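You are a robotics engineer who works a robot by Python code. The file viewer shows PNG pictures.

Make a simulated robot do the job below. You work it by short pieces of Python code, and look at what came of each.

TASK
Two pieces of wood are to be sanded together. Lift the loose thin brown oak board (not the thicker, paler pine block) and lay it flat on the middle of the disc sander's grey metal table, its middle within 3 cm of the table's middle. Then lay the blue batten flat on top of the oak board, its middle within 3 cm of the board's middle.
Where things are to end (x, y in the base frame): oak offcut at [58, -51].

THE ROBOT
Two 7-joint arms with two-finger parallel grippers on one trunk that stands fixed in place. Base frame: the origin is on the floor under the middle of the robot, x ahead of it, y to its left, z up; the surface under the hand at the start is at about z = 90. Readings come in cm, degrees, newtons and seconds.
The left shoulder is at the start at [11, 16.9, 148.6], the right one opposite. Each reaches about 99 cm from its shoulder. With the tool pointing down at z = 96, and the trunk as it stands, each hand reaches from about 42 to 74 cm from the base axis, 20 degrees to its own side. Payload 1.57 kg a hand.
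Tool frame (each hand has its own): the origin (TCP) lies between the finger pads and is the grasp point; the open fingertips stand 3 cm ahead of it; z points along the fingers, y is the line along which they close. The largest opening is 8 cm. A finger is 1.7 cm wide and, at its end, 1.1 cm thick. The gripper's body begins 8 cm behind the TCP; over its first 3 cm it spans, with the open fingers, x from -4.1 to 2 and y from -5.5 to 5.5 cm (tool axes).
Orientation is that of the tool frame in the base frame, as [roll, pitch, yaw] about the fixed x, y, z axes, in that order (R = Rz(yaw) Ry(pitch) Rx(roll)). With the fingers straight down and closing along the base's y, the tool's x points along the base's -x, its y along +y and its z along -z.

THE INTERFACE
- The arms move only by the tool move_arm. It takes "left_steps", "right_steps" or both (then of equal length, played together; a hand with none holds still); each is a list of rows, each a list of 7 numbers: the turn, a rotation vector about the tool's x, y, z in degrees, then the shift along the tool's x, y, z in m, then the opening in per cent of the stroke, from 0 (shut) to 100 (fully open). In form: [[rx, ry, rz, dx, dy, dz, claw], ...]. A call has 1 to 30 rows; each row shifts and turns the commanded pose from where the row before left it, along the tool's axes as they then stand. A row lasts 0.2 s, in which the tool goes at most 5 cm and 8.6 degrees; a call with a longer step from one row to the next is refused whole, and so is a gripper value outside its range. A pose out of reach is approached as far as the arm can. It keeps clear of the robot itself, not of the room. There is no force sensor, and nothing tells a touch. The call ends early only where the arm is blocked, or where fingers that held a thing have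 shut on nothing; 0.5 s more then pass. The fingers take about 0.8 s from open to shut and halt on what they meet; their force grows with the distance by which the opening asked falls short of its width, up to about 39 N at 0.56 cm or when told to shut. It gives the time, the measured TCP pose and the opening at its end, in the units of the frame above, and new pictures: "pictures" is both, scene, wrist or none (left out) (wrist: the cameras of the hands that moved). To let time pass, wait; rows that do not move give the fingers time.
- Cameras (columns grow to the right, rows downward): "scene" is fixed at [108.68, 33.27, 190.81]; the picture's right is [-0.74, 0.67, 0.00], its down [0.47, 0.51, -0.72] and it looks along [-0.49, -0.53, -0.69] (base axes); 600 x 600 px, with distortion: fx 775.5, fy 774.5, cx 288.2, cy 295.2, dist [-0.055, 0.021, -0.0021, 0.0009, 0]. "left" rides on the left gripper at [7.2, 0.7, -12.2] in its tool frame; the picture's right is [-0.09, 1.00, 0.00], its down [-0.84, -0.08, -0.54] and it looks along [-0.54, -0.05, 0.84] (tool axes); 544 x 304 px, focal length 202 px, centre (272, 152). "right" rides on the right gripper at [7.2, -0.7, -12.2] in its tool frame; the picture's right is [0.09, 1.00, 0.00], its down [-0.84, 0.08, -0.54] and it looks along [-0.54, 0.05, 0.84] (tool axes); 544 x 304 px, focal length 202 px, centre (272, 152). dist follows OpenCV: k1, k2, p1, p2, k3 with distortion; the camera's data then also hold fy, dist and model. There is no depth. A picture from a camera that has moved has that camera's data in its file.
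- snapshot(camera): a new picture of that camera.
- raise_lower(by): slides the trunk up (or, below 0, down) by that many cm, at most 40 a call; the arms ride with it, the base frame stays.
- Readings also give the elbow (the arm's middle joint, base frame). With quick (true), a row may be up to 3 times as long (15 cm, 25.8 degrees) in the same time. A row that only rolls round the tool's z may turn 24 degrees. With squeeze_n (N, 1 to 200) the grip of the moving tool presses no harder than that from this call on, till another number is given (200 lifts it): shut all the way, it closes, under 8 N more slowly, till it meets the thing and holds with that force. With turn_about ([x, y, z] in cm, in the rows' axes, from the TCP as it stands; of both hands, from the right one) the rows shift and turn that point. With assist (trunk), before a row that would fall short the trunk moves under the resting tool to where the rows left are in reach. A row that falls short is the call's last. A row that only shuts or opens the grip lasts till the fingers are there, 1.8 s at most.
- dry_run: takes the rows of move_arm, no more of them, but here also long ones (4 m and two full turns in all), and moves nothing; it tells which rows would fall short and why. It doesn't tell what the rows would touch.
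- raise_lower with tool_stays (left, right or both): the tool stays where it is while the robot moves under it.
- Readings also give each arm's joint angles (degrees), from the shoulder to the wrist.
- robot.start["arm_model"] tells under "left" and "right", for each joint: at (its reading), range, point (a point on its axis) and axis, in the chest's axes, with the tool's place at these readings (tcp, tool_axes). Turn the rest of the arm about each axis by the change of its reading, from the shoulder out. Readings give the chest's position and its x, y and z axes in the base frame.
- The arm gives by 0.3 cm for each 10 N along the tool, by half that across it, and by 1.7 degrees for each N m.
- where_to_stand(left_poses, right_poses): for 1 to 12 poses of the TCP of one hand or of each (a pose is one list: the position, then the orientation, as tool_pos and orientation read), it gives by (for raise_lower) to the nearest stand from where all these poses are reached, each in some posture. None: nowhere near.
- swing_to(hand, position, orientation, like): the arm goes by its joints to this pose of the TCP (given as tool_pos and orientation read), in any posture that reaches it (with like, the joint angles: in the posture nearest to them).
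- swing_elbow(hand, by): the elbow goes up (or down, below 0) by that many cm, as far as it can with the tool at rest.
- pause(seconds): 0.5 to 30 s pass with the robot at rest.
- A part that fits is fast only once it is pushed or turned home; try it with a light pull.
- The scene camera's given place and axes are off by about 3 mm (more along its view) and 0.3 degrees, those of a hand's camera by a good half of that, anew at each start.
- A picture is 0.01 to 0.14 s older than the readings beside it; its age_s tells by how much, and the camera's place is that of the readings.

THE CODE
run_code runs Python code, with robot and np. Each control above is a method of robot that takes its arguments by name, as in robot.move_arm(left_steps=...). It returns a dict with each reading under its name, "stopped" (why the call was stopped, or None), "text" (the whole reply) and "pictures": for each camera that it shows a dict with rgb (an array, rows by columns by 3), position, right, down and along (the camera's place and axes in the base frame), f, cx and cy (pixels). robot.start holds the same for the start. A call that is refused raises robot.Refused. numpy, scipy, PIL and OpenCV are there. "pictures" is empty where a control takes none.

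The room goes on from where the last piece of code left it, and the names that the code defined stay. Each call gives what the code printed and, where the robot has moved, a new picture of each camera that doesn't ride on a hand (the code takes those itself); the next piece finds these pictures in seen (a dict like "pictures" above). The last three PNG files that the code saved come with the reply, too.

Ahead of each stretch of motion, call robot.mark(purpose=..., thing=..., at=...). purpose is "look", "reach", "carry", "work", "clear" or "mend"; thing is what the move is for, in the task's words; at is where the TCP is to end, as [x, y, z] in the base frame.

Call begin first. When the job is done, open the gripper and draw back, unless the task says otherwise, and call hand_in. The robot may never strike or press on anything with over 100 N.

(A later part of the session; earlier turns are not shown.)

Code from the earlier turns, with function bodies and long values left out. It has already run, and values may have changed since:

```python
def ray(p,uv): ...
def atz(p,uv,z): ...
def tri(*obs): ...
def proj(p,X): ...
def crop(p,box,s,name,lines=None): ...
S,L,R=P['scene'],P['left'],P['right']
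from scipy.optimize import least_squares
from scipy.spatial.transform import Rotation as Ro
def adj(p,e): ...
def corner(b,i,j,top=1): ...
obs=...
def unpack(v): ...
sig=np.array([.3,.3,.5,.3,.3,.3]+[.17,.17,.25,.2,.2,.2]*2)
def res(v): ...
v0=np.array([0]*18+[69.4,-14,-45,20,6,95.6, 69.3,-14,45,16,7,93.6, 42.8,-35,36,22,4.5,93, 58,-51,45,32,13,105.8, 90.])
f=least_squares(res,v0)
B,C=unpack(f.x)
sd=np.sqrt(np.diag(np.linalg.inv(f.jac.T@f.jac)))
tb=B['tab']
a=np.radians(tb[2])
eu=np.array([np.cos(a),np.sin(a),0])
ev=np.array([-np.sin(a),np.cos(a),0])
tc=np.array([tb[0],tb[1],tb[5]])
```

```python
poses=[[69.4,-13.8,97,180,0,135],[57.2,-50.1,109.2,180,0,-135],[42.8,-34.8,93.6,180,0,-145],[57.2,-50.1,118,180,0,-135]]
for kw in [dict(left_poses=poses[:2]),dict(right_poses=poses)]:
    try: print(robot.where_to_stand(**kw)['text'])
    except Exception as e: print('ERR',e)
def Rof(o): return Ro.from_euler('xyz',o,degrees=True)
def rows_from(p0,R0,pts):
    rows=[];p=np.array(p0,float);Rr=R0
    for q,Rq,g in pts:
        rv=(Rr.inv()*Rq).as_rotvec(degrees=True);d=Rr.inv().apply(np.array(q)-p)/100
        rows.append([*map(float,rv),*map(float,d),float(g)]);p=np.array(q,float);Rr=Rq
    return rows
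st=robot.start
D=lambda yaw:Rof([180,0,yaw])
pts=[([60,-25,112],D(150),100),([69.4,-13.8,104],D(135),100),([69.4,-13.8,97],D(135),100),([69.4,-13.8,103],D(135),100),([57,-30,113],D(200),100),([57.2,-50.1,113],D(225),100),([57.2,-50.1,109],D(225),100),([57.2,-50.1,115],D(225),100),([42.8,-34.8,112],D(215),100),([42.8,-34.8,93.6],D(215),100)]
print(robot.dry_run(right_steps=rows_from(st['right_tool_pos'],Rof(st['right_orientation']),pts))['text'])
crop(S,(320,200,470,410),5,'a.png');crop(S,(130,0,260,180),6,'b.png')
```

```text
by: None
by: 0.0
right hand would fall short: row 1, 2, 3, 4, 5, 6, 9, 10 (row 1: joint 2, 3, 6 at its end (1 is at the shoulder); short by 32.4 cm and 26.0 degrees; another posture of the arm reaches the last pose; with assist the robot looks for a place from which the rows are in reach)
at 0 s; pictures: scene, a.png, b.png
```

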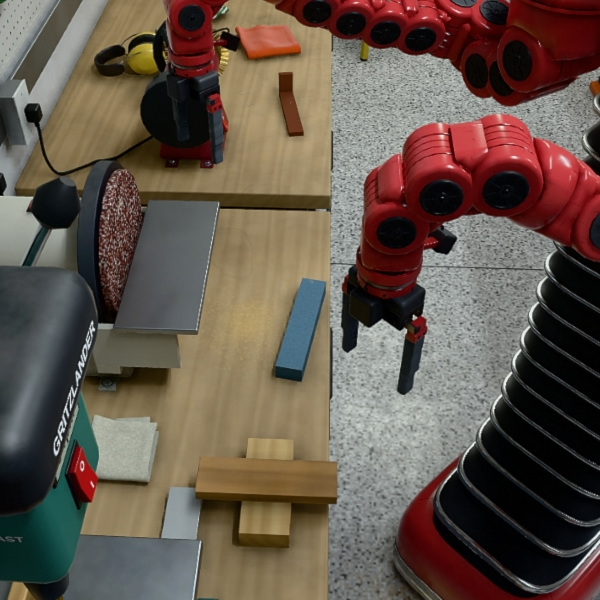

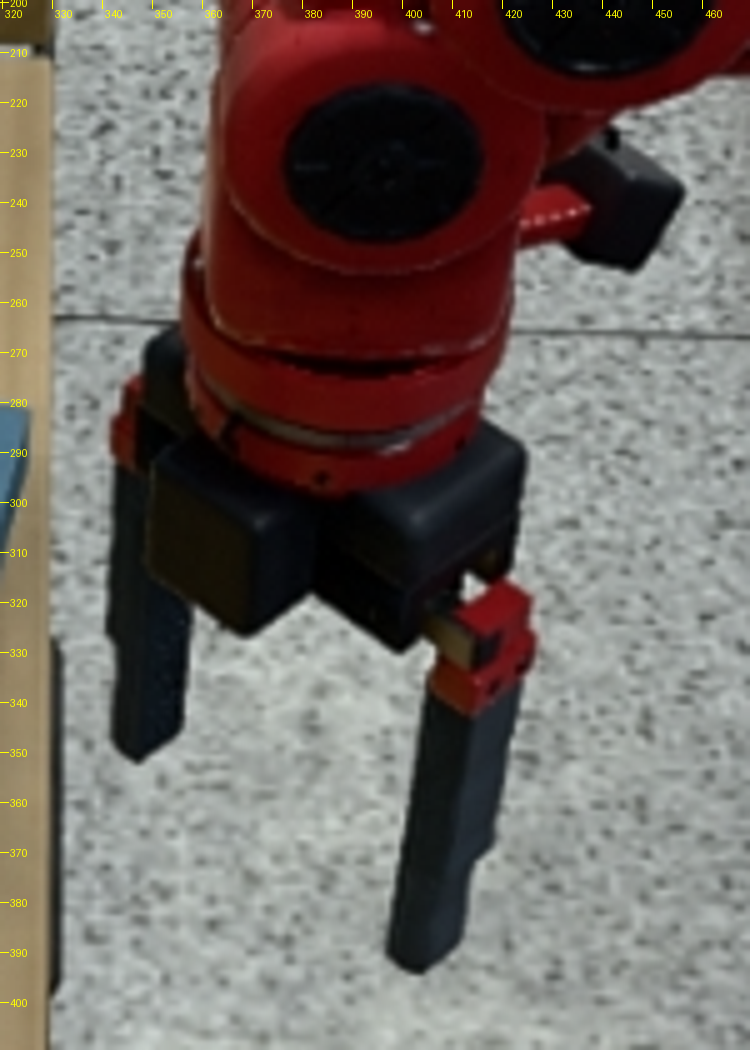

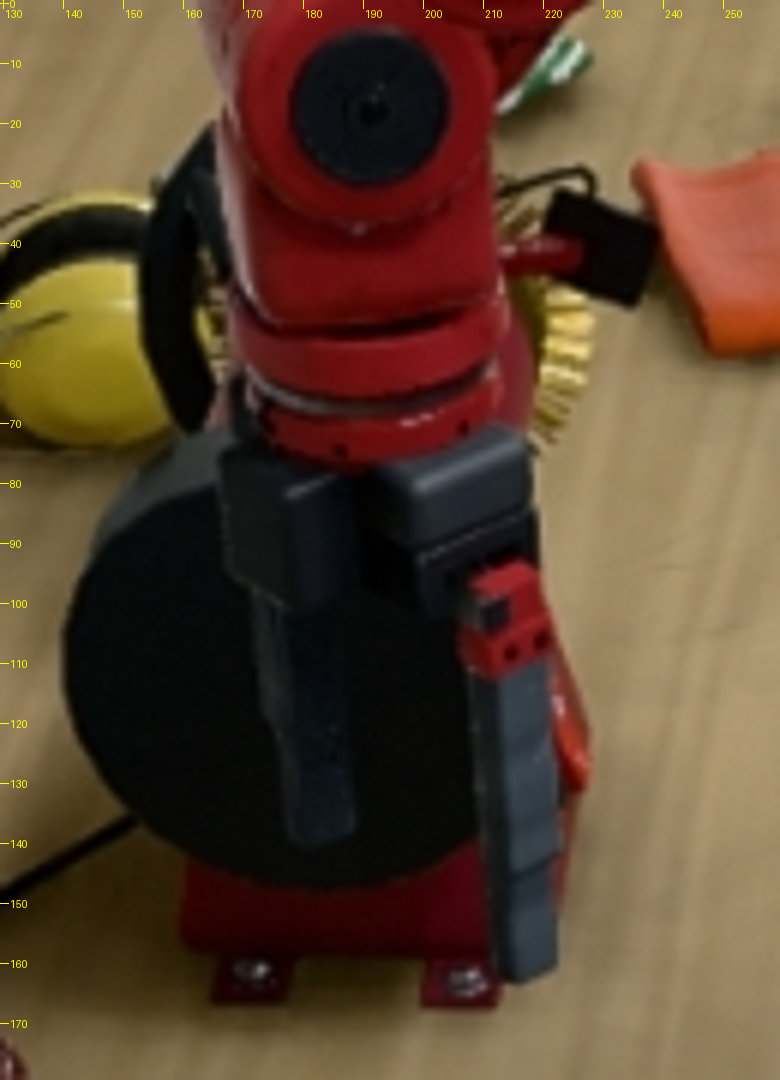

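```python
AM=st['arm_model']
def fk(side,q,chest=None,full=False):
    m=AM[side];Rm=np.eye(3);t=np.zeros(3);pts=[]
    for i in range(7):
        pt=np.array(m['point'][i]);pts.append(Rm@pt+t)
        Ri=Ro.from_rotvec(np.array(m['axis'][i])*np.radians(q[i]-m['at'][i])).as_matrix()
        t=t+Rm@(pt-Ri@pt);Rm=Rm@Ri
    cp=np.array(st['chest position'] if chest is None else chest);CA=np.array(st['chest axes']).T
    p=CA@(Rm@np.array(m['tcp'])+t)+cp;T=CA@Rm@np.array(m['tool_axes']).T
    if full:return p,T,np.array(pts)@CA.T+cp
    return p,T
print(fk('right',st['right_joint angles'],full=True))
def ik(side,p,Rq,q0,chest=None,w=1e-3):
    rg=np.array(AM[side]['range']);q0=np.clip(q0,rg[:,0]+.01,rg[:,1]-.01)
    def r(q):
        a,T=fk(side,q,chest);return np.r_[a-p,(Ro.from_matrix(T)*Rq.inv()).as_rotvec(degrees=True)*.5,w*(q-q0)]
    f=least_squares(r,q0,bounds=(rg[:,0],rg[:,1]),max_nfev=60);return f.x,np.linalg.norm(f.fun[:6])
rng=np.random.default_rng(0);rg=np.array(AM['right']['range'])
for ps in poses:
    print(ps)
    out=[]
    for k in range(25):
        q,e=ik('right',ps[:3],Rof(ps[3:]),rng.uniform(rg[:,0],rg[:,1]) if k else np.array(st['right_joint angles']))
        if e<.1:out.append((q,fk('right',q,full=True)[2][3]))
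    for q,e in sorted(out,key=lambda a:a[0][0]):print('  ',q.round(0),e.round(0))
```

```text
(array([ 45.46, -56.55, 122.29]), array([[-1.,  0.,  0.],
       [ 0.,  1.,  0.],
       [-0.,  0., -1.]]), array([[ 10.94, -16.86, 148.55],
       [  8.93, -25.63, 133.86],
       [  9.8 , -35.96, 137.65],
       [ 28.38, -47.78, 143.96],
       [ 32.88, -50.1 , 146.72],
       [ 45.42, -56.55, 143.8 ],
       [ 45.43, -56.55, 137.8 ]]))
[69.4, -13.8, 97, 180, 0, 135]
   [ -9.  22.   7.   9.   5. -34.  42.] [ 51. -13. 124.]
   [  1.  20.  -0.  14.  -1. -38.  45.] [ 50. -14. 120.]
   [ 18.  20. -15.  12. -15. -36.  48.] [ 51. -15. 122.]
   [ 21.  21. -16.   9. -14. -34.  51.] [ 51. -16. 124.]
   [  21.   21.  -13.   -5.  164.   16. -121.] [ 51. -18. 123.]
   [  21.   21.  -13.   -5.  164.   16. -121.] [ 51. -18. 123.]
   [  21.   21.  -13.   -5.  164.   16. -121.] [ 51. -18. 123.]
   [  21.   21.  -13.   -5.  164.   16. -121.] [ 51. -18. 123.]
   [  21.   21.  -13.   -5.  164.   16. -121.] [ 51. -18. 123.]
   [  21.   21.  -13.   -5.  164.   16. -121.] [ 51. -18. 123.]
[57.2, -50.1, 109.2, 180, 0, -135]
   [ 11.  27.  21.   8.   8. -38. -94.] [ 45. -36. 132.]
   [ 11.  26.  21.   9.   9. -39. -93.] [ 44. -36. 131.]
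   [ 11.  26.  21.   9.   9. -39. -93.] [ 44. -36. 131.]
   [ 18.  31.  15.   1.  -1. -32. -94.] [ 45. -37. 138.]
   [ 28.  32.   8.  -2.  -2. -29. -89.] [ 45. -39. 141.]
   [ 63.  21. -18.   5. 164.  28. 106.] [ 42. -42. 123.]
   [ 63.  21. -18.   5. 164.  28. 106.] [ 42. -42. 123.]
   [ 73.  22. -24.   1. 161.  25. 113.] [ 40. -43. 126.]
   [ 73.  22. -24.   0. 161.  25. 113.] [ 40. -43. 126.]
   [ 76.  29. -27.   4.  -2. -34. -67.] [ 40. -43. 136.]
   [ 77.  23. -27.  -3. 163.  22. 116.] [ 39. -44. 129.]
   [ 78.  25. -30.   9. -15. -39. -70.] [ 40. -42. 131.]
   [ 78.  25. -30.   9. -15. -39. -70.] [ 40. -42. 131.]
   [ 78.  26. -30.   7. -10. -37. -68.] [ 40. -43. 133.]
[42.8, -34.8, 93.6, 180, 0, -145]
   [-128.  -20.   15.  -14.  164.  -39.  -69.] [ 27. -24. 116.]
   [-93. -24.  26.  11. -24.  12. 128.] [ 26. -30. 123.]
   [-48.   1.  32.  -4. -85.  22.  87.] [ 33. -19. 114.]
   [-36.  -9.  35.  11. -82.  19. 129.] [ 24. -30. 116.]
   [ -21.   22.   28.  -17. -110.    7.   43.] [ 46. -20. 127.]
   [  -6.    0.   27.   17. -124.   26.  132.] [ 25. -31. 110.]
   [ 11.   5.  36.  28.  79. -37. -25.] [ 24. -38. 118.]
   [ 11.   5.  36.  28.  79. -37. -25.] [ 24. -38. 118.]
   [ 11.   5.  36.  28.  79. -37. -25.] [ 24. -38. 118.]
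   [  11.   28.   23.  -16.   11.   -8. -101.] [ 44. -36. 134.]
   [  23.    5.    8.   20. -164.   33.  119.] [ 29. -28. 104.]
   [ 49.   4. -11.  21. 158.  32.  98.] [ 32. -24. 104.]
   [  51.    6.  -33.   30.  -78.  -39. -119.] [ 41. -16. 116.]
   [  51.    6.  -33.   30.  -78.  -39. -119.] [ 41. -16. 116.]
   [  54.    5.  -36.   30.  -81.  -37. -119.] [ 41. -16. 118.]
   [ 67.  -1. -24.  20. 131.  27.  85.] [ 34. -19. 108.]
   [ 72.  27. -36. -15. -18. -10. -20.] [ 43. -35. 134.]
   [ 72.  27. -36. -15. -18. -10. -20.] [ 43. -35. 134.]
   [ 83.  -9. -35.  19. 104.  20.  77.] [ 36. -17. 116.]
   [  98.   17.  -32.  -17.   95.   11. -170.] [ 31. -47. 124.]
   [112.   7. -32. -13.  84.  19. 172.] [ 26. -43. 116.]
   [112.   7. -32. -13.  84.  19. 172.] [ 26. -43. 116.]
[57.2, -50.1, 118, 180, 0, -135]
   [ 13.  32.  18.   6.  -4. -39. -96.] [ 45. -35. 140.]
   [ 23.  35.  11.  -0.  -6. -34. -91.] [ 44. -37. 145.]
   [ 38.  36.   1.  -3.  -1. -32. -84.] [ 44. -39. 147.]
   [ 59.  36. -15.  -2.   9. -32. -75.] [ 42. -41. 147.]
   [ 65.  36. -19.  -1.  11. -33. -72.] [ 41. -42. 146.]
   [ 77.  32. -27.   6.   7. -39. -65.] [ 39. -43. 140.]
   [ 77.  32. -27.   6.   7. -39. -65.] [ 39. -43. 140.]
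   [ 77.  32. -27.   6.   7. -39. -65.] [ 39. -43. 140.]
at 0 s; pictures: none, as the robot has not moved
```

```python
shR=np.array([10.94,-16.86]);shL=np.array([10.93,17.0])
def pol(sh,r,a,z):return np.array([sh[0]+r*np.cos(np.radians(a)),sh[1]+r*np.sin(np.radians(a)),z])
def topol(sh,p):d=np.array(p[:2])-sh;return np.hypot(*d),np.degrees(np.arctan2(d[1],d[0]))
print(topol(shR,st['right_tool_pos']),topol(shR,[69.4,-13.8]),topol(shR,[57.2,-50.1]),topol(shR,[42.8,-34.8]),topol(shL,st['left_tool_pos']))
rl,al=topol(shL,st['left_tool_pos'])
def dry(pts,nl=4):
    rr=rows_from(st['right_tool_pos'],Rof(st['right_orientation']),[(p,D(y),100) for p,y in pts])
    lp=[(pol(shL,rl+.5*min(1,(i+1)/nl),al+18*min(1,(i+1)/nl),122.15-min(1,(i+1)/nl)),D(180+18*min(1,(i+1)/nl)),100) for i in range(len(pts))]
    ll=rows_from(st['left_tool_pos'],Rof(st['left_orientation']),lp)
    return robot.dry_run(right_steps=rr,left_steps=ll)['text']
A=[(pol(shR,52.5,-42,119),173),(pol(shR,52,-30,116),162),(pol(shR,53,-15,113),150),(pol(shR,56,-3,110),140),([69.4,-13.8,104],135),([69.4,-13.8,97],135),
([69.4,-13.8,103],135),(pol(shR,55,-5,112),175),(pol(shR,53,-20,114),220),([57.2,-50.1,113],225),([57.2,-50.1,109],225),([57.2,-50.1,114],225)]
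print(dry(A))
for Bp in [[(pol(shR,46,-32,112),222),(pol(shR,40,-30,106),218),([42.8,-34.8,100],215),([42.8,-34.8,93.6],215)],
           [(pol(shR,47,-32,111),222),(pol(shR,44,-30,103),218),(pol(shR,40,-30,99),218),([42.8,-34.8,97],215),([42.8,-34.8,93.6],215)]]:
    print(dry(A+Bp))
```

```text
(np.float64(52.98704464300684), np.float64(-48.802885444547925)) (np.float64(58.54003074819829), np.float64(2.9963261565987502)) (np.float64(56.9638938275817), np.float64(-35.69903440333288)) (np.float64(36.56368690381209), np.float64(-29.383361737882858)) (np.float64(53.02324961750269), np.float64(-24.28834759548709))
right hand would fall short: row 2, 3, 4, 5, 6, 7, 8, 9 (row 2: joint 3, 6 at its end (1 is at the shoulder); short by 9.3 cm and 8.0 degrees; another posture of the arm reaches the last pose; with assist the robot looks for a place from which the rows are in reach)
right hand would fall short: row 2, 3, 4, 5, 6, 7, 8, 9, 13, 14, 15, 16 (row 2: joint 3, 6 at its end (1 is at the shoulder); short by 9.3 cm and 8.0 degrees; another posture of the arm reaches the last pose; with assist the robot looks for a place from which the rows are in reach)
right hand would fall short: row 2, 3, 4, 5, 6, 7, 8, 9, 13, 14, 15, 16, 17 (row 2: joint 3, 6 at its end (1 is at the shoulder); short by 9.3 cm and 8.0 degrees; another posture of the arm reaches the last pose; with assist the robot looks for a place from which the rows are in reach)
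at 0 s; pictures: scene
```

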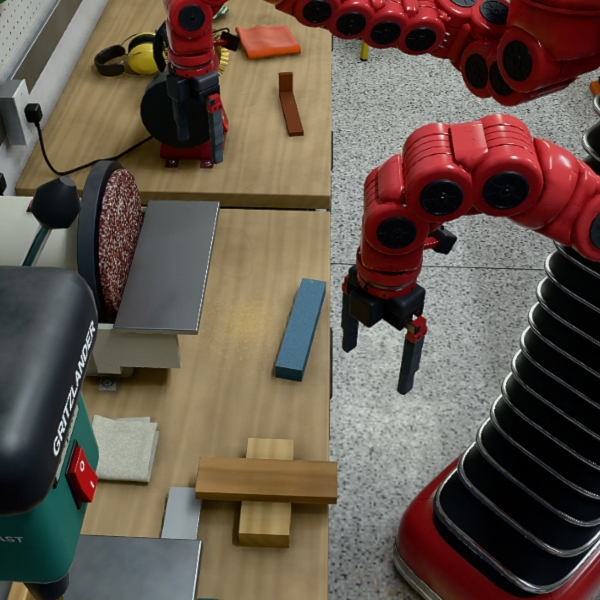

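```python
q0=np.array(st['right_joint angles'])
for z in [122,118,114,110,106,102,98,94,90,86]:
    line=[]
    for r in [58,56,54,52,50,48,46,44,42,40,38,36]:
        best=9
        for seed in [q0,[70,30,-30,-5,0,-25,-20],[80,30,-35,-15,10,-15,-20]]:
            q,e=ik('right',pol(shR,r,-30,z),D(200),np.array(seed,float),w=1e-4)
            if e<best:best=e;qb=q
            if best<.05:break
        line.append('%4.1f'%best)
        if best<.05:ql=qb
    print(z,' '.join(line),ql.round(0))
def dry1(pts):
    return robot.dry_run(right_steps=rows_from(st['right_tool_pos'],Rof(st['right_orientation']),[(p,D(y),100) for p,y in pts]))['text']
for z in [118,114,110,106,102,98,94]:
    pts=[(pol(shR,58,-48.8,121),180),(pol(shR,58,-48.8,z),180)]+[(pol(shR,r,-48.8,z),180) for r in range(56,34,-2)]
    print(z,dry1(pts))
```

```text
122  0.0  0.0  0.0  0.5  1.6  3.2  4.8  6.4  8.0  5.3  6.9  9.0 [ 79.  37. -30.   5.  19. -39. -31.]
118  0.0  0.0  0.0  0.0  1.2  2.8  4.3  5.9  7.4  9.0  9.0  9.0 [ 86.  36. -36.   4.  19. -36. -29.]
114  0.0  0.0  0.0  0.0  0.7  2.2  3.7  5.2  5.4  5.9  6.7  7.6 [ 83.  35. -35.   1.  16. -33. -31.]
110  0.0  0.0  0.0  0.0  0.0  0.7  2.1  3.4  1.7  2.5  4.6  5.8 [ 83.  36. -36.  -2.  16. -29. -33.]
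106  0.0  0.0  0.0  0.0  0.0  0.0  0.0  0.0  0.0  0.7  1.8  2.9 [ 61.  37. -24. -16.  23. -14. -54.]
102  0.0  0.0  0.0  0.0  0.0  0.0  0.0  0.0  0.0  0.0  0.0  0.1 [ 75.  36. -36. -15.  29. -13. -47.]
98  0.0  0.0  0.0  0.0  0.0  0.0  0.0  0.0  0.0  0.0  0.0  0.0 [ 73.  32. -36. -16.  10. -10. -30.]
94  0.0  0.0  0.0  0.0  0.0  0.0  0.0  0.0  0.0  0.0  0.0  0.0 [ 72.  27. -36. -15. -17.  -9.  -5.]
90  0.9  0.0  0.0  0.0  0.0  0.0  0.0  0.0  0.0  0.0  0.0  0.0 [ 71.  23. -36. -17. -52.  -8.  29.]
86  2.4  0.9  0.0  0.0  0.0  0.0  0.0  0.0  0.0  0.0  0.0  0.0 [ 79.  18. -36. -14. -62. -13.  25.]
118 right hand would fall short: row 5, 6, 7, 8, 9, 10, 11, 12, 13 (row 5: joint 3, 6 at its end (1 is at the shoulder); short by 0.7 cm and 0.0 degrees; no clear posture reaches the last pose from here; it does with the tool turned by [0.0, -30.0, 0.0] degrees about the base axes; with assist the robot looks for a place from which the rows are in reach)
114 right hand would fall short: row 5, 6, 7, 8, 9, 10, 11, 12, 13 (row 5: joint 3, 6 at its end (1 is at the shoulder); short by 1.3 cm and 0.0 degrees; no clear posture reaches the last pose from here; it does with the tool turned by [-15.0, 0.0, 0.0] degrees about the base axes; with assist the robot looks for a place from which the rows are in reach)
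110 right hand would fall short: row 5, 6, 7, 8, 9, 10, 11, 12, 13 (row 5: joint 3, 6 at its end (1 is at the shoulder); short by 1.5 cm and 0.0 degrees; no clear posture reaches the last pose from here; it does with the tool turned by [-15.0, 0.0, 0.0] degrees about the base axes; with assist the robot looks for a place from which the rows are in reach)
106 right hand would fall short: row 5, 6, 7, 8, 9, 10, 11, 12, 13 (row 5: joint 2, 3 at its end (1 is at the shoulder); short by 1.7 cm and 0.0 degrees; no clear posture reaches the last pose from here; it does with the tool turned by [-15.0, 0.0, 0.0] degrees about the base axes; with assist the robot looks for a place from which the rows are in reach)
102 right hand would fall short: row 5, 6, 7, 8, 9, 10, 11, 12, 13 (row 5: joint 2, 3 at its end (1 is at the shoulder); short by 0.8 cm and 0.0 degrees; the last pose is in reach with the trunk moved by 5.0 cm; with assist the robot looks for a place from which the rows are in reach)
98 right hand would fall short: row 6, 7, 8, 9, 10, 11, 12, 13 (row 6: joint 2, 3 at its end (1 is at the shoulder); short by 1.5 cm and 0.0 degrees; another posture of the arm reaches the last pose; with assist the robot looks for a place from which the rows are in reach)
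94 right hand would fall short: row 7, 8, 9, 10, 11, 12, 13 (row 7: joint 2, 3 at its end (1 is at the shoulder); short by 1.2 cm and 0.0 degrees; another posture of the arm reaches the last pose; with assist the robot looks for a place from which the rows are in reach)
at 0 s; pictures: scene
```

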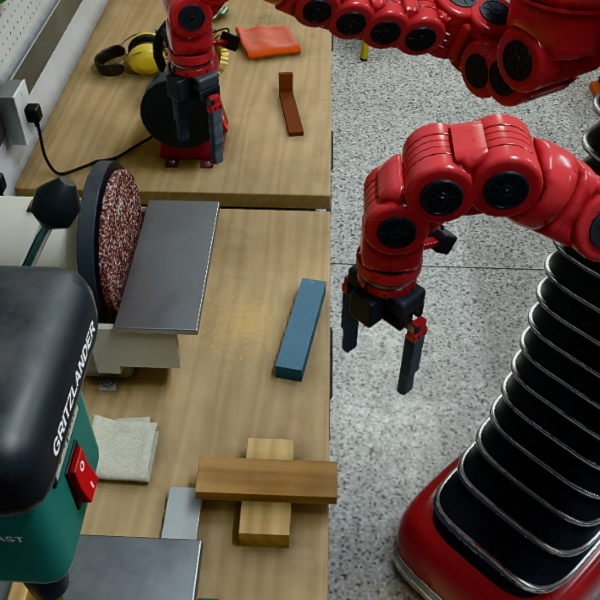

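```python
crop(S,(270,0,600,120),4,'a.png');crop(S,(350,100,600,290),4,'b.png')
CA=np.array(st['chest axes']).T;cp=np.array(st['chest position'])
def hubs(side,j,uvs):
    m=AM[side];pt=CA@np.array(m['point'][j])+cp;ax=CA@np.array(m['axis'][j]);ax/=np.linalg.norm(ax)
    def get(h):
        o=[]
        for uv in uvs:
            c,d=ray(C['S'],uv);t=((pt+h*ax-c)@ax)/(d@ax);o.append(c+t*d-h*ax)
        return np.array(o)
    f=least_squares(lambda h:get(h[0]).mean(0)-pt,[0.]);X=get(f.x[0])
    print(side,j+1,'h',f.x,'res',f.fun,'\n',X,'spacing',np.linalg.norm(np.diff(X,axis=0),axis=1));return X-f.fun
H6=hubs('left',5,[(506,190),(441,197),(396,232)])
H4=hubs('right',3,[(420,40),(385,33),(350,23),(317,10)])
H2=hubs('right',1,[(517,60),(502,77),(476,70)])
H3=hubs('right',2,[(495,10),(464,-6)])
print(fk('right',q0,full=True)[2]);print(fk('left',st['left_joint angles'],full=True)[2])
```

```text
left 6 h [-1.83] res [-2.98  3.1   1.09] 
 [[ 52.19   2.25 147.14]
 [ 56.31  -2.04 146.01]
 [ 58.96  -4.8  141.49]] spacing [6.05 5.92]
right 4 h [-10.11] res [-4.62  4.26  1.44] 
 [[ 17.04 -39.43 142.69]
 [ 21.55 -42.32 144.17]
 [ 26.09 -45.01 146.14]
 [ 30.37 -47.31 148.53]] spacing [5.56 5.63 5.41]
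right 2 h [-1.96] res [ 0.13  0.56 -0.78] 
 [[  9.82 -21.73 136.15]
 [  9.32 -23.92 132.31]
 [  8.02 -29.57 130.78]] spacing [4.46 5.99]
right 3 h [-4.39] res [-1.12  2.29 -0.76] 
 [[  7.66 -31.34 136.1 ]
 [  9.67 -36.01 137.67]] spacing [5.32]
[[ 10.94 -16.86 148.55]
 [  8.93 -25.63 133.86]
 [  9.8  -35.96 137.65]
 [ 28.38 -47.78 143.96]
 [ 32.88 -50.1  146.72]
 [ 45.42 -56.55 143.8 ]
 [ 45.43 -56.55 137.8 ]]
[[ 10.93  17.01 148.55]
 [ 18.75  21.46 133.86]
 [ 28.89  23.6  137.65]
 [ 45.52   9.15 143.93]
 [ 49.02   5.51 146.68]
 [ 58.8   -4.66 143.74]
 [ 58.79  -4.66 137.74]]
at 0 s; pictures: a.png, b.png
```

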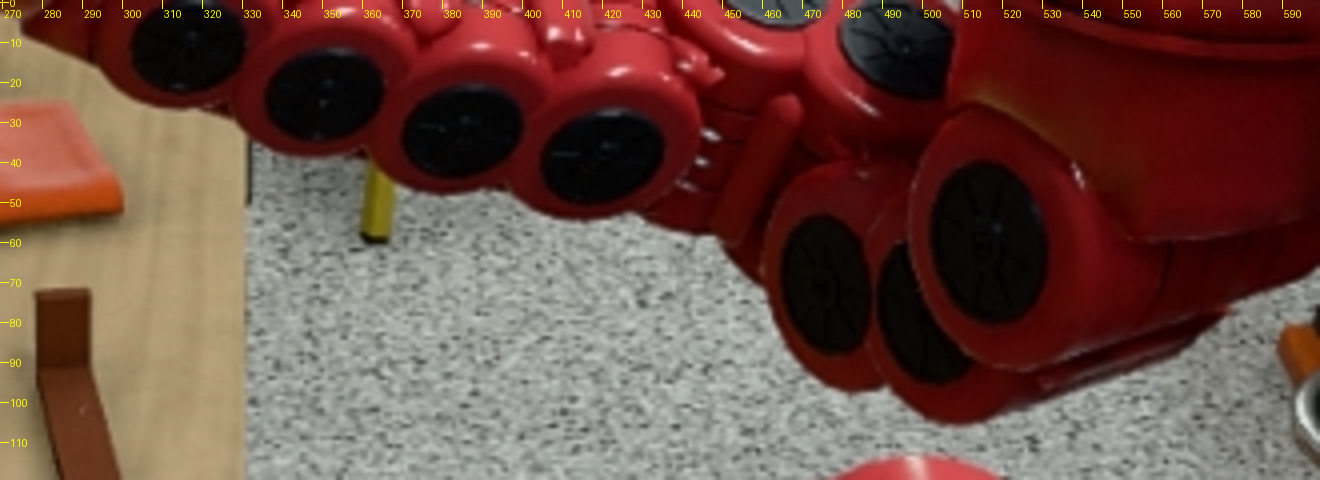

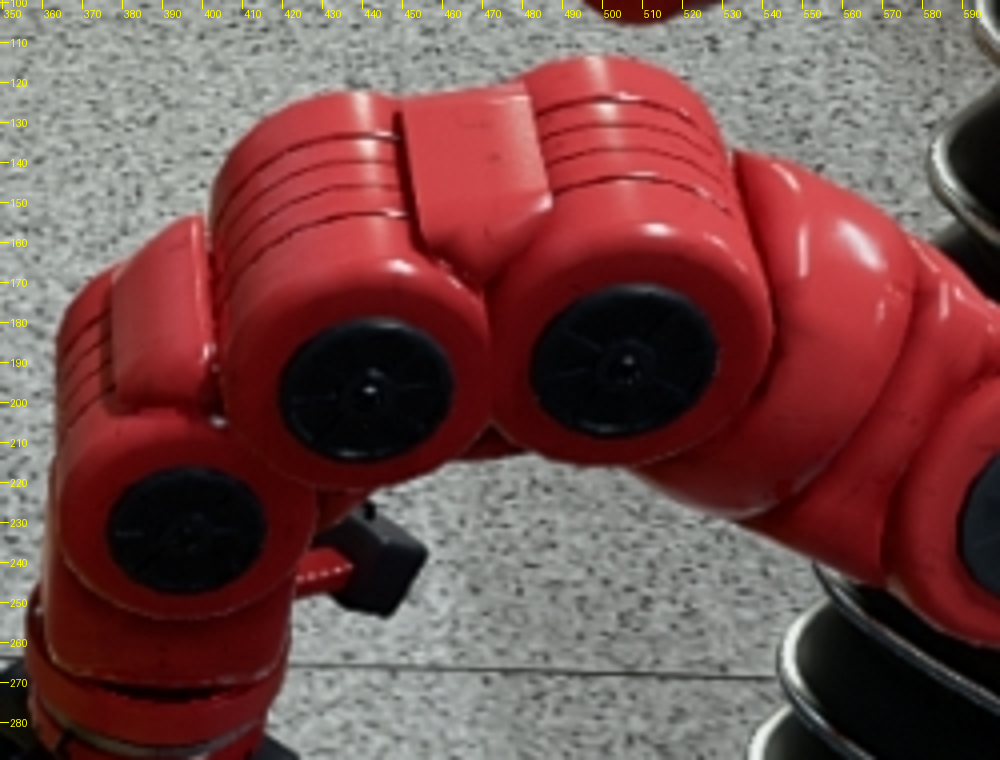

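```python
def build(side):
    m=AM[side];pt=np.array(m['point']);ax=np.array(m['axis']);n=np.round(np.linalg.norm(ax,axis=1)).astype(int);ax=ax/np.linalg.norm(ax,axis=1)[:,None]
    d=np.array([0.0026,-0.0014,-1.]);J=[]
    for i in range(7):
        if n[i]==1:J.append((i,pt[i],ax[i]));continue
        Ri=Ro.from_rotvec(ax[i]*np.radians(m['at'][i]));ds=[]
        for k in range(n[i]):d=Ri.apply(d);ds.append(d)
        ps=[pt[i]]
        for k in range(n[i]-2,-1,-1):ps.insert(0,ps[0]-5.76*ds[k])
        J+=[(i,p,ax[i]) for p in ps]
    print(side,d,np.linalg.norm(np.diff([j[1] for j in J],axis=0),axis=1));return J
JJ={s:build(s) for s in('left','right')}
def rod(a,t):
    K=np.array([[0,-a[2],a[1]],[a[2],0,-a[0]],[-a[1],a[0],0]]);return np.eye(3)+np.sin(t)*K+(1-np.cos(t))*K@K
def fk(side,q,chest=None,full=False):
    m=AM[side];Rm=np.eye(3);t=np.zeros(3);pts=[];last=-1
    for i,pt,a in JJ[side]:
        if full:pts.append(Rm@pt+t)
        if i!=last:Ri=rod(a,np.radians(q[i]-m['at'][i]));last=i
        t=t+Rm@(pt-Ri@pt);Rm=Rm@Ri
    c=cp if chest is None else np.array(chest)
    p=CA@(Rm@np.array(m['tcp'])+t)+c;T=CA@Rm@np.array(m['tool_axes']).T
    if full:return p,T,np.array(pts)@CA.T+c
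    return p,T
for z in [122,114,106,98,94,90,85]:
    line=[];q=q0
    for r in range(58,34,-2):
        q,e=ik('right',pol(shR,r,-30,z),D(200),q,w=1e-3);line.append('%4.1f'%e)
        if e<.05:ql=q
    print(z,' '.join(line),ql.round(0))
for dz in (0,9):
  print('dz',dz);out=[]
  for k in range(25):
    q,e=ik('right',[42.8,-34.8,93.6],D(215),rng.uniform(rg[:,0],rg[:,1]),chest=cp+[0,0,dz])
    if e<.1:out.append(q)
  for q in sorted(out,key=lambda a:a[0]):print('  ',q.round(0),fk('right',q,cp+[0,0,dz],True)[2][9].round(0))
```

```text
left [ 0. -0. -1.] [8.5  5.76 5.76 5.76 5.76 5.76 5.76 5.76 5.76 5.75 5.45 5.76 5.76 6.  ]
right [ 0. -0. -1.] [8.5  5.76 5.76 5.76 5.76 5.76 5.76 5.76 5.76 5.76 5.45 5.76 5.76 6.  ]
122  0.0  0.0  0.0  0.5  1.7  3.4  5.1  6.8  8.6 10.3 12.0 13.7 [ 79.  37. -30.   5.  20. -39. -30.]
114  0.0  0.0  0.0  0.9  2.4  3.9  5.4  6.9  8.4  9.9 11.4 12.9 [ 83.  34. -35.   3.  12. -35. -31.]
106  0.0  0.0  0.0  1.2  2.6  4.1  5.6  7.0  8.5  9.9 11.4 12.8 [ 83.  33. -35.  -1.   8. -30. -32.]
98  0.0  0.0  0.0  0.0  0.9  2.3  3.7  5.1  6.4  7.8  9.1 10.3 [ 81.  34. -36.  -6.  12. -23. -34.]
94  0.0  0.0  0.0  0.0  0.0  0.8  2.1  3.4  4.6  5.8  7.0  8.1 [ 78.  35. -36. -10.  16. -19. -36.]
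90  0.0  0.0  0.0  0.0  0.0  0.0  0.0  1.1  2.5  3.8  5.1  6.5 [ 69.  37. -35. -17.  35. -12. -48.]
85  1.3  0.0  0.0  0.0  0.0  0.0  0.0  0.0  0.4  1.8  3.1  4.3 [ 67.  34. -32. -17.  21. -10. -42.]
dz 0
   [ 16.   5.  36.  29.  80. -37. -25.] [ 24. -38. 117.]
   [ 16.   5.  36.  29.  80. -37. -25.] [ 24. -38. 117.]
   [  16.    5.   36.   29. -100.   37.  155.] [ 24. -38. 117.]
   [ 20.   5.  31.  30.  72. -39. -27.] [ 24. -38. 116.]
   [ 20.   5.  31.  30.  72. -39. -27.] [ 24. -38. 116.]
   [ 20.   5.  31.  30.  72. -39. -27.] [ 24. -38. 116.]
   [  20.    5.   31.   30. -108.   39.  153.] [ 24. -38. 116.]
   [ 39.   5. -31.  30. 108.  39.  78.] [ 35. -17. 116.]
   [  39.    5.  -31.   30.  -72.  -39. -102.] [ 35. -17. 116.]
   [ 43.   5. -36.  29. 100.  37.  77.] [ 36. -17. 117.]
   [ 43.   5. -36.  29. 100.  37.  77.] [ 36. -17. 117.]
dz 9
   [ -1.   1.  36.  23.  72. -31. -31.] [ 24. -36. 122.]
   [  -0.    1.   36.   23. -108.   31.  149.] [ 24. -36. 122.]
   [ 15.   3.  23.  27.  50. -36. -37.] [ 23. -34. 118.]
   [ 16.   3.  22.  27.  48. -37. -38.] [ 23. -34. 118.]
   [ 22.   3.  15.  28.  33. -39. -45.] [ 24. -31. 116.]
   [ 37.   3. -15.  28. 146.  39.  96.] [ 30. -20. 116.]
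   [ 37.   3. -15.  28. -33. -39. -84.] [ 30. -20. 116.]
   [ 50.   2. -29.  25. 120.  34.  85.] [ 33. -18. 120.]
   [ 55.   1. -33.  24. 113.  32.  83.] [ 34. -18. 121.]
   [ 58.   1. -35.  24. -70. -31. -98.] [ 34. -18. 122.]
   [ 59.   1. -36.  23. 108.  31.  82.] [ 34. -18. 122.]
   [ 59.   1. -36.  23. 108.  31.  82.] [ 34. -18. 122.]
at 0 s; pictures: none, as the robot has not moved
```

```python
mid=rg.mean(1);half=(rg[:,1]-rg[:,0])/2
def ikm(p,Rq,seed,dz=0):
    ch=cp+[0,0,dz]
    def r(q):
        a,T=fk('right',q,ch);return np.r_[a-p,(Ro.from_matrix(T)*Rq.inv()).as_rotvec(degrees=True)*.5,.1*((q-mid)/half)**3]
    f=least_squares(r,np.clip(seed,rg[:,0]+.01,rg[:,1]-.01),bounds=(rg[:,0],rg[:,1]),max_nfev=50);return f.x,np.linalg.norm(f.fun[:6])
DP=lambda yaw,pit:D(yaw)*Ro.from_rotvec([0,pit,0],degrees=True)
seeds=dict(straight=np.array([70,30,-33,-8,10,-20,-50.]),bent=np.array([45,5,-31,28,-70,-36,-100.]))
for dz in (0,8):
  for pit in (-45,-30,-15,0,15,30,45):
    s='dz %d pit %d toolz %s'%(dz,pit,DP(215,pit).apply([0,0,1]))
    for k,sd_ in seeds.items():
        q,e=ikm(np.array([42.8,-34.8,93.6]),DP(215,pit),sd_,dz);s+=' | %s %.1f'%(q.round(0),e)
    q,e=ikm(np.array([57.2,-50.1,111.5]),DP(225,pit),q0,dz);s+=' | T %s %.1f'%(q.round(0),e)
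    print(s)
for dz in (0,4,8):
    print(dz,ikm(np.array([69.4,-13.8,96.8]),D(135),np.array([20,20,-10,8,0,-30,40.]),dz))
```

```text
dz 0 pit -45 toolz [ 0.58  0.41 -0.71] | [ 108.   32.  -36.  -17.   82.  -18. -144.] 6.3 | [  77.   -2.  -36.   29.  -35.  -39. -123.] 5.1 | T [ 93.  28. -25.   3.  40. -32. -85.] 0.0
dz 0 pit -30 toolz [ 0.41  0.29 -0.87] | [  94.   35.  -36.  -17.   76.  -16. -124.] 8.4 | [  57.    1.  -36.   32.  -51.  -39. -119.] 2.6 | T [ 91.  29. -27.   4.  27. -33. -76.] 0.0
dz 0 pit -15 toolz [ 0.21  0.15 -0.97] | [ 80.  37. -36. -17.  60. -15. -95.] 8.8 | [  47.    4.  -35.   32.  -67.  -39. -114.] 0.0 | T [ 86.  30. -28.   4.  15. -34. -70.] 0.0
dz 0 pit 0 toolz [-0.  0. -1.] | [ 68.  37. -36. -17.  37. -15. -64.] 7.6 | [  39.    5.  -31.   30.  -72.  -39. -102.] 0.0 | T [ 77.  32. -28.   3.   5. -35. -66.] 0.0
dz 0 pit 15 toolz [-0.21 -0.15 -0.97] | [ 59.  37. -36. -17.  20. -17. -41.] 5.0 | [ 36.   6. -29.  26. -80. -39. -91.] 0.0 | T [ 65.  33. -24.   1.  -6. -36. -63.] 0.0
dz 0 pit 30 toolz [-0.41 -0.29 -0.87] | [ 52.  37. -36. -17.  11. -21. -29.] 1.4 | [ 40.   8. -30.  20. -89. -39. -78.] 0.0 | T [ 45.  34. -16.  -2. -20. -35. -62.] 0.0
dz 0 pit 45 toolz [-0.58 -0.41 -0.71] | [ 46.  32. -30. -13. -11. -28. -19.] 0.0 | [  57.    7.  -36.   11. -101.  -39.  -61.] 1.4 | T [ 19.  30.  -2.   0. -41. -37. -69.] 0.7
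dz 8 pit -45 toolz [ 0.58  0.41 -0.71] | [ 115.   27.  -36.  -17.   76.  -13. -149.] 2.1 | [  93.   -3.  -33.   25.  -32.  -39. -129.] 0.0 | T [ 88.  26. -21.   0.  38. -29. -95.] 0.0
dz 8 pit -30 toolz [ 0.41  0.29 -0.87] | [ 101.   29.  -36.  -17.   71.  -10. -130.] 4.6 | [  67.   -1.  -26.   29.  -25.  -39. -111.] 0.0 | T [ 89.  27. -26.   2.  22. -29. -83.] 0.0
dz 8 pit -15 toolz [ 0.21  0.15 -0.97] | [ 85.  32. -36. -17.  50.  -9. -94.] 5.4 | [  54.    1.  -27.   29.  -43.  -37. -105.] 0.0 | T [ 85.  28. -28.   2.   9. -30. -74.] 0.0
dz 8 pit 0 toolz [-0.  0. -1.] | [ 72.  33. -36. -17.  23. -11. -55.] 4.2 | [ 46.   2. -27.  27. -57. -35. -95.] 0.0 | T [ 76.  29. -27.   1.  -1. -31. -67.] 0.0
dz 8 pit 15 toolz [-0.21 -0.15 -0.97] | [ 62.  34. -36. -17.   6. -14. -32.] 1.6 | [ 43.   4. -27.  23. -69. -35. -82.] 0.0 | T [ 62.  31. -23.  -1. -12. -32. -62.] 0.0
dz 8 pit 30 toolz [-0.41 -0.29 -0.87] | [ 56.  31. -32. -14. -13. -20. -18.] 0.0 | [ 43.   7. -26.  17. -75. -36. -67.] 0.0 | T [ 35.  31.  -9.  -3. -25. -32. -61.] 0.0
dz 8 pit 45 toolz [-0.58 -0.41 -0.71] | [ 39.  26. -20.  -9. -30. -29. -18.] 0.0 | [ 44.  12. -24.   9. -69. -39. -47.] 0.0 | T [ 19.  28.  -2.   0. -40. -35. -64.] 1.7
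0 (array([ 22.25,  27.61, -16.93,  -0.06,  -4.01, -27.93,  56.87]), np.float64(0.0001556854555598962))
4 (array([ 12.95,  26.39, -10.6 ,  -0.24,  -3.96, -26.33,  53.67]), np.float64(0.00011789328959007579))
8 (array([ -3.  ,  24.71,   0.01,   0.5 ,   0.01, -25.19,  47.99]), np.float64(0.4801406484488274))
at 0 s; pictures: none, as the robot has not moved
```

```python
from scipy.interpolate import PchipInterpolator, CubicSpline
def path(W,vmax=3.8,wmax=7.0,nmin=3):
    # W rows: x,y,z,yaw,pitch,grip ; smooth curve, eased timing
    W=np.array(W,float)
    def cost(A):
        d=np.diff(A,axis=0);return np.maximum(np.linalg.norm(d[:,:3],axis=1)/vmax,np.hypot(d[:,3],d[:,4])/wmax)
    s=np.r_[0,np.cumsum(cost(W)+1e-6)]
    ss=np.linspace(0,s[-1],600);A=PchipInterpolator(s,W)(ss)
    c=np.r_[0,np.cumsum(cost(A)+1e-9)];T=c[-1]
    n=nmin
    while True:
        k=np.arange(n);v=np.minimum(1,np.minimum((k+1)/2.6,(n-k-.3)/3.2))
        if v.sum()>=T:break
        n+=1
    u=np.cumsum(v)/v.sum()*T
    return np.stack([np.interp(u,c,A[:,i]) for i in range(6)],1)
def topts(A):return [(a[:3],DP(a[3],a[4]),float(np.clip(a[5],0,100))) for a in A]
cur=st
def rrows(A,side='right'):return rows_from(cur[side+'_tool_pos'],Rof(cur[side+'_orientation']),topts(A))
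A1=path([[*st['right_tool_pos'],180,0,100],[*pol(shR,54.6,-38,119.5),171,0,100],[*pol(shR,55.2,-22,116),156,0,100],[*pol(shR,56.5,-7,112),143,0,100],[69.4,-13.8,104.5,135,0,100]])
n=len(A1);e=np.clip(np.arange(1,n+1)/8,0,1);e=e*e*(3-2*e)
AL=np.array([[*pol(shL,rl+1.2*min(1,2*k),al+15*k,122.15),180,0,100] for k in e])
print(A1,[round(topol(shR,a)[0],1) for a in A1])
ext=np.array([[69.4,-13.8,96.8,135,0,100],[69.4,-13.8,101,135,0,100],[68,-19,111,160,0,100],[63.5,-33,113.5,205,0,100],[57.2,-50.1,112,225,0,100],[57.2,-50.1,109,225,0,100]])
print(robot.dry_run(right_steps=rrows(np.r_[A1,ext]),left_steps=rrows(np.r_[AL,[AL[-1]]*len(ext)],'left'))['text'])
# batten leg by model, trunk +8
q=ik('right',[57.2,-50.1,109],D(225),q0)[0];print(q)
for pit in (33,38):
  qq=q
  for a in path([[57.2,-50.1,117,225,0,90],[53,-41,115,222,pit*.6,90],[49,-33,106,217,pit,90],[46,-32.6,99,215,pit,90],[42.8,-34.8,93.4,215,pit,90]]):
    qq,er=ik('right',a[:3],DP(a[3],a[4]),qq,cp+[0,0,8]);print(a,qq.round(0),round(er,2))
```

```text
[[ 47.02 -56.03 121.7  178.88   0.   100.  ]
 [ 49.32 -54.51 121.03 176.58   0.   100.  ]
 [ 52.12 -52.29 120.14 173.43   0.   100.  ]
 [ 54.62 -49.74 119.26 170.04   0.   100.  ]
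 [ 56.82 -46.91 118.43 166.52   0.   100.  ]
 [ 58.78 -43.89 117.65 162.96   0.   100.  ]
 [ 60.54 -40.75 116.86 159.44   0.   100.  ]
 [ 62.12 -37.54 116.   156.     0.   100.  ]
 [ 63.52 -34.24 115.15 152.66   0.   100.  ]
 [ 64.78 -30.88 114.31 149.43   0.   100.  ]
 [ 65.9  -27.5  113.37 146.31   0.   100.  ]
 [ 66.9  -24.17 112.18 143.36   0.   100.  ]
 [ 67.77 -21.   110.53 140.67   0.   100.  ]
 [ 68.51 -18.07 108.42 138.27   0.   100.  ]
 [ 69.03 -15.76 106.41 136.46   0.   100.  ]
 [ 69.3  -14.36 105.07 135.41   0.   100.  ]
 [ 69.4  -13.8  104.5  135.     0.   100.  ]] [np.float64(53.3), np.float64(53.8), np.float64(54.3), np.float64(54.7), np.float64(54.8), np.float64(55.0), np.float64(55.1), np.float64(55.2), np.float64(55.4), np.float64(55.6), np.float64(56.0), np.float64(56.4), np.float64(57.0), np.float64(57.6), np.float64(58.1), np.float64(58.4), np.float64(58.5)]
every row is in reach
[ 77.43  33.49 -28.03  -0.31   8.71 -31.53 -66.09]
[ 56.71 -49.01 116.97 224.73   2.53  90.  ] [ 79.  34. -30.  -1.   9. -31. -63.] 0.0
[ 55.71 -46.81 116.71 224.12   7.59  90.  ] [ 81.  36. -34.  -2.   9. -31. -57.] 0.0
[ 54.34 -43.83 116.   223.14  14.15  90.  ] [ 77.  37. -36.  -3.   9. -32. -51.] 0.62
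[ 52.88 -40.75 114.89 221.89  20.27  90.  ] [ 71.  37. -36.  -4.   6. -32. -45.] 1.43
[ 51.72 -37.88 113.07 220.5   25.34  90.  ] [ 65.  37. -36.  -6.   5. -32. -39.] 1.53
[ 50.76 -35.4  110.66 219.12  29.5   90.  ] [ 59.  37. -36.  -8.   5. -31. -33.] 0.99
[ 49.72 -33.52 107.79 217.74  32.4   90.  ] [ 54.  37. -36. -10.   6. -29. -29.] 0.12
[ 48.38 -32.86 104.54 216.43  33.    90.  ] [ 53.  36. -35. -11.   3. -27. -25.] 0.0
[ 47.01 -32.65 101.22 215.31  33.    90.  ] [ 51.  34. -33. -12.  -2. -25. -22.] 0.0
[ 45.48 -32.69  97.97 215.    33.    90.  ] [ 50.  32. -32. -13.  -7. -24. -19.] 0.0
[ 44.07 -33.59  95.45 215.    33.    90.  ] [ 50.  31. -30. -14. -12. -22. -18.] 0.0
[ 43.18 -34.43  93.98 215.    33.    90.  ] [ 50.  30. -28. -14. -16. -22. -17.] 0.0
[ 42.8 -34.8  93.4 215.   33.   90. ] [ 50.  30. -28. -14. -17. -21. -17.] 0.0
[ 56.77 -49.14 116.97 224.78   2.63  90.  ] [ 78.  34. -30.  -1.   9. -31. -63.] 0.0
[ 55.88 -47.17 116.76 224.27   7.9   90.  ] [ 79.  36. -33.  -2.   9. -31. -58.] 0.0
[ 54.65 -44.5  116.18 223.4   14.71  90.  ] [ 77.  37. -36.  -3.   9. -32. -52.] 0.17
[ 53.29 -41.6  115.23 222.26  21.49  90.  ] [ 71.  37. -36.  -4.   5. -32. -45.] 0.83
[ 51.99 -38.56 113.58 220.85  27.83  90.  ] [ 64.  37. -36.  -6.   3. -32. -39.] 0.89
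[ 50.97 -35.9  111.18 219.42  33.02  90.  ] [ 58.  37. -36.  -8.   3. -31. -33.] 0.17
[ 49.92 -33.79 108.31 217.98  36.86  90.  ] [ 53.  35. -34.  -9.  -3. -32. -27.] 0.0
[ 48.57 -32.9  104.98 216.6   38.    90.  ] [ 50.  33. -32.  -9.  -7. -31. -23.] 0.0
[ 47.15 -32.66 101.54 215.4   38.    90.  ] [ 49.  31. -31. -10. -11. -29. -20.] 0.0
[ 45.58 -32.66  98.16 215.    38.    90.  ] [ 48.  30. -29. -11. -15. -27. -18.] 0.0
[ 44.12 -33.55  95.53 215.    38.    90.  ] [ 47.  29. -27. -11. -20. -26. -17.] 0.0
[ 43.19 -34.42  94.01 215.    38.    90.  ] [ 47.  28. -26. -12. -22. -25. -16.] 0.0
[ 42.8 -34.8  93.4 215.   38.   90. ] [ 47.  28. -25. -12. -24. -25. -16.] 0.0
at 0 s; pictures: scene
```

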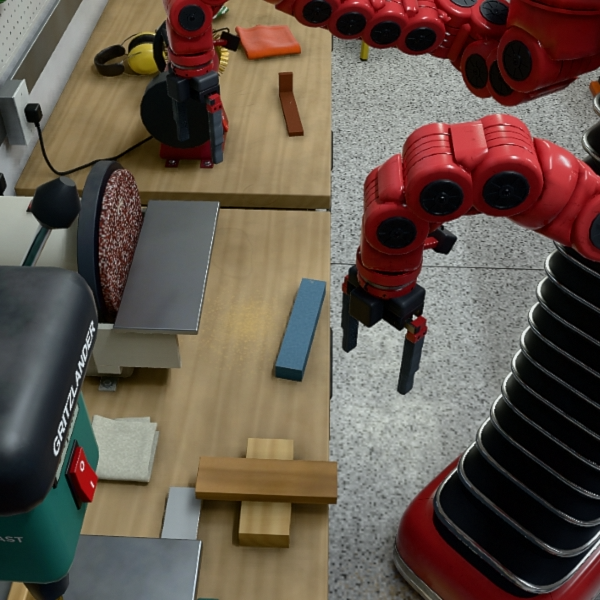

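```python
robot.mark(purpose="reach",thing="oak board",at=[69.4,-13.8,96.9])
cur=robot.move_arm(right_steps=rrows(A1),left_steps=rrows(AL,'left'),pictures='both')
print(cur['text'])
R1=cur['pictures']['right'];L1=cur['pictures']['left'];S1=cur['pictures']['scene']
def outline(b,top=1):return [corner(b,i,j,top) for i,j in[(1,1),(1,-1),(-1,-1),(-1,1),(1,1)]]
crop(R1,(150,0,400,220),5,'a.png',[outline(B['oak']),outline(B['pine'])])
crop(R1,(150,0,400,220),5,'b.png')
print({k:v for k,v in R1.items() if k!='rgb'})
print(fk('right',cur['right_joint angles'],cur['chest position']))
```

```text
time: 4.8
left_tool_pos: [64.19, 8.23, 122.19]
left_orientation: [180.0, -0.1, 180.0]
left_gripper_width: 7.99
left_joint angles: [40.4, 36.4, -30.8, 5.5, 19.5, -40.0, 29.9]
left_elbow: [47.07, 17.47, 143.67]
right_tool_pos: [69.22, -13.73, 104.64]
right_orientation: [179.9, -0.1, 135.0]
right_gripper_width: 7.99
right_joint angles: [33.2, 31.9, -24.6, -1.0, 4.5, -29.8, 60.9]
right_elbow: [50.39, -18.94, 134.52]
left joints allow a turn about the tool's z of: [200.0, -140.0]
right joints allow a turn about the tool's z of: [120.0, -230.0]
trunk travel left (down, up): [-79.9, 9.1]
chest position: [0.47, 0.06, 139.71]
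chest axes: [[1.0, 0.0, -0.0033], [0.0, 1.0, 0.0001], [0.0033, -0.0001, 1.0]]
{'position': array([ 63.7 ,  -9.25, 116.94]), 'right': array([0.64, 0.77, 0.  ]), 'down': array([ 0.65, -0.54,  0.54]), 'along': array([ 0.42, -0.34, -0.84]), 'f': 201.5, 'cx': 272.0, 'cy': 152.0, 'age_s': 0.105}
(array([ 69.03, -13.44, 104.92]), array([[-0.71,  0.71,  0.01],
       [ 0.71,  0.71,  0.  ],
       [-0.  ,  0.01, -1.  ]]))
at 5 s; pictures: scene, a.png, b.png
```

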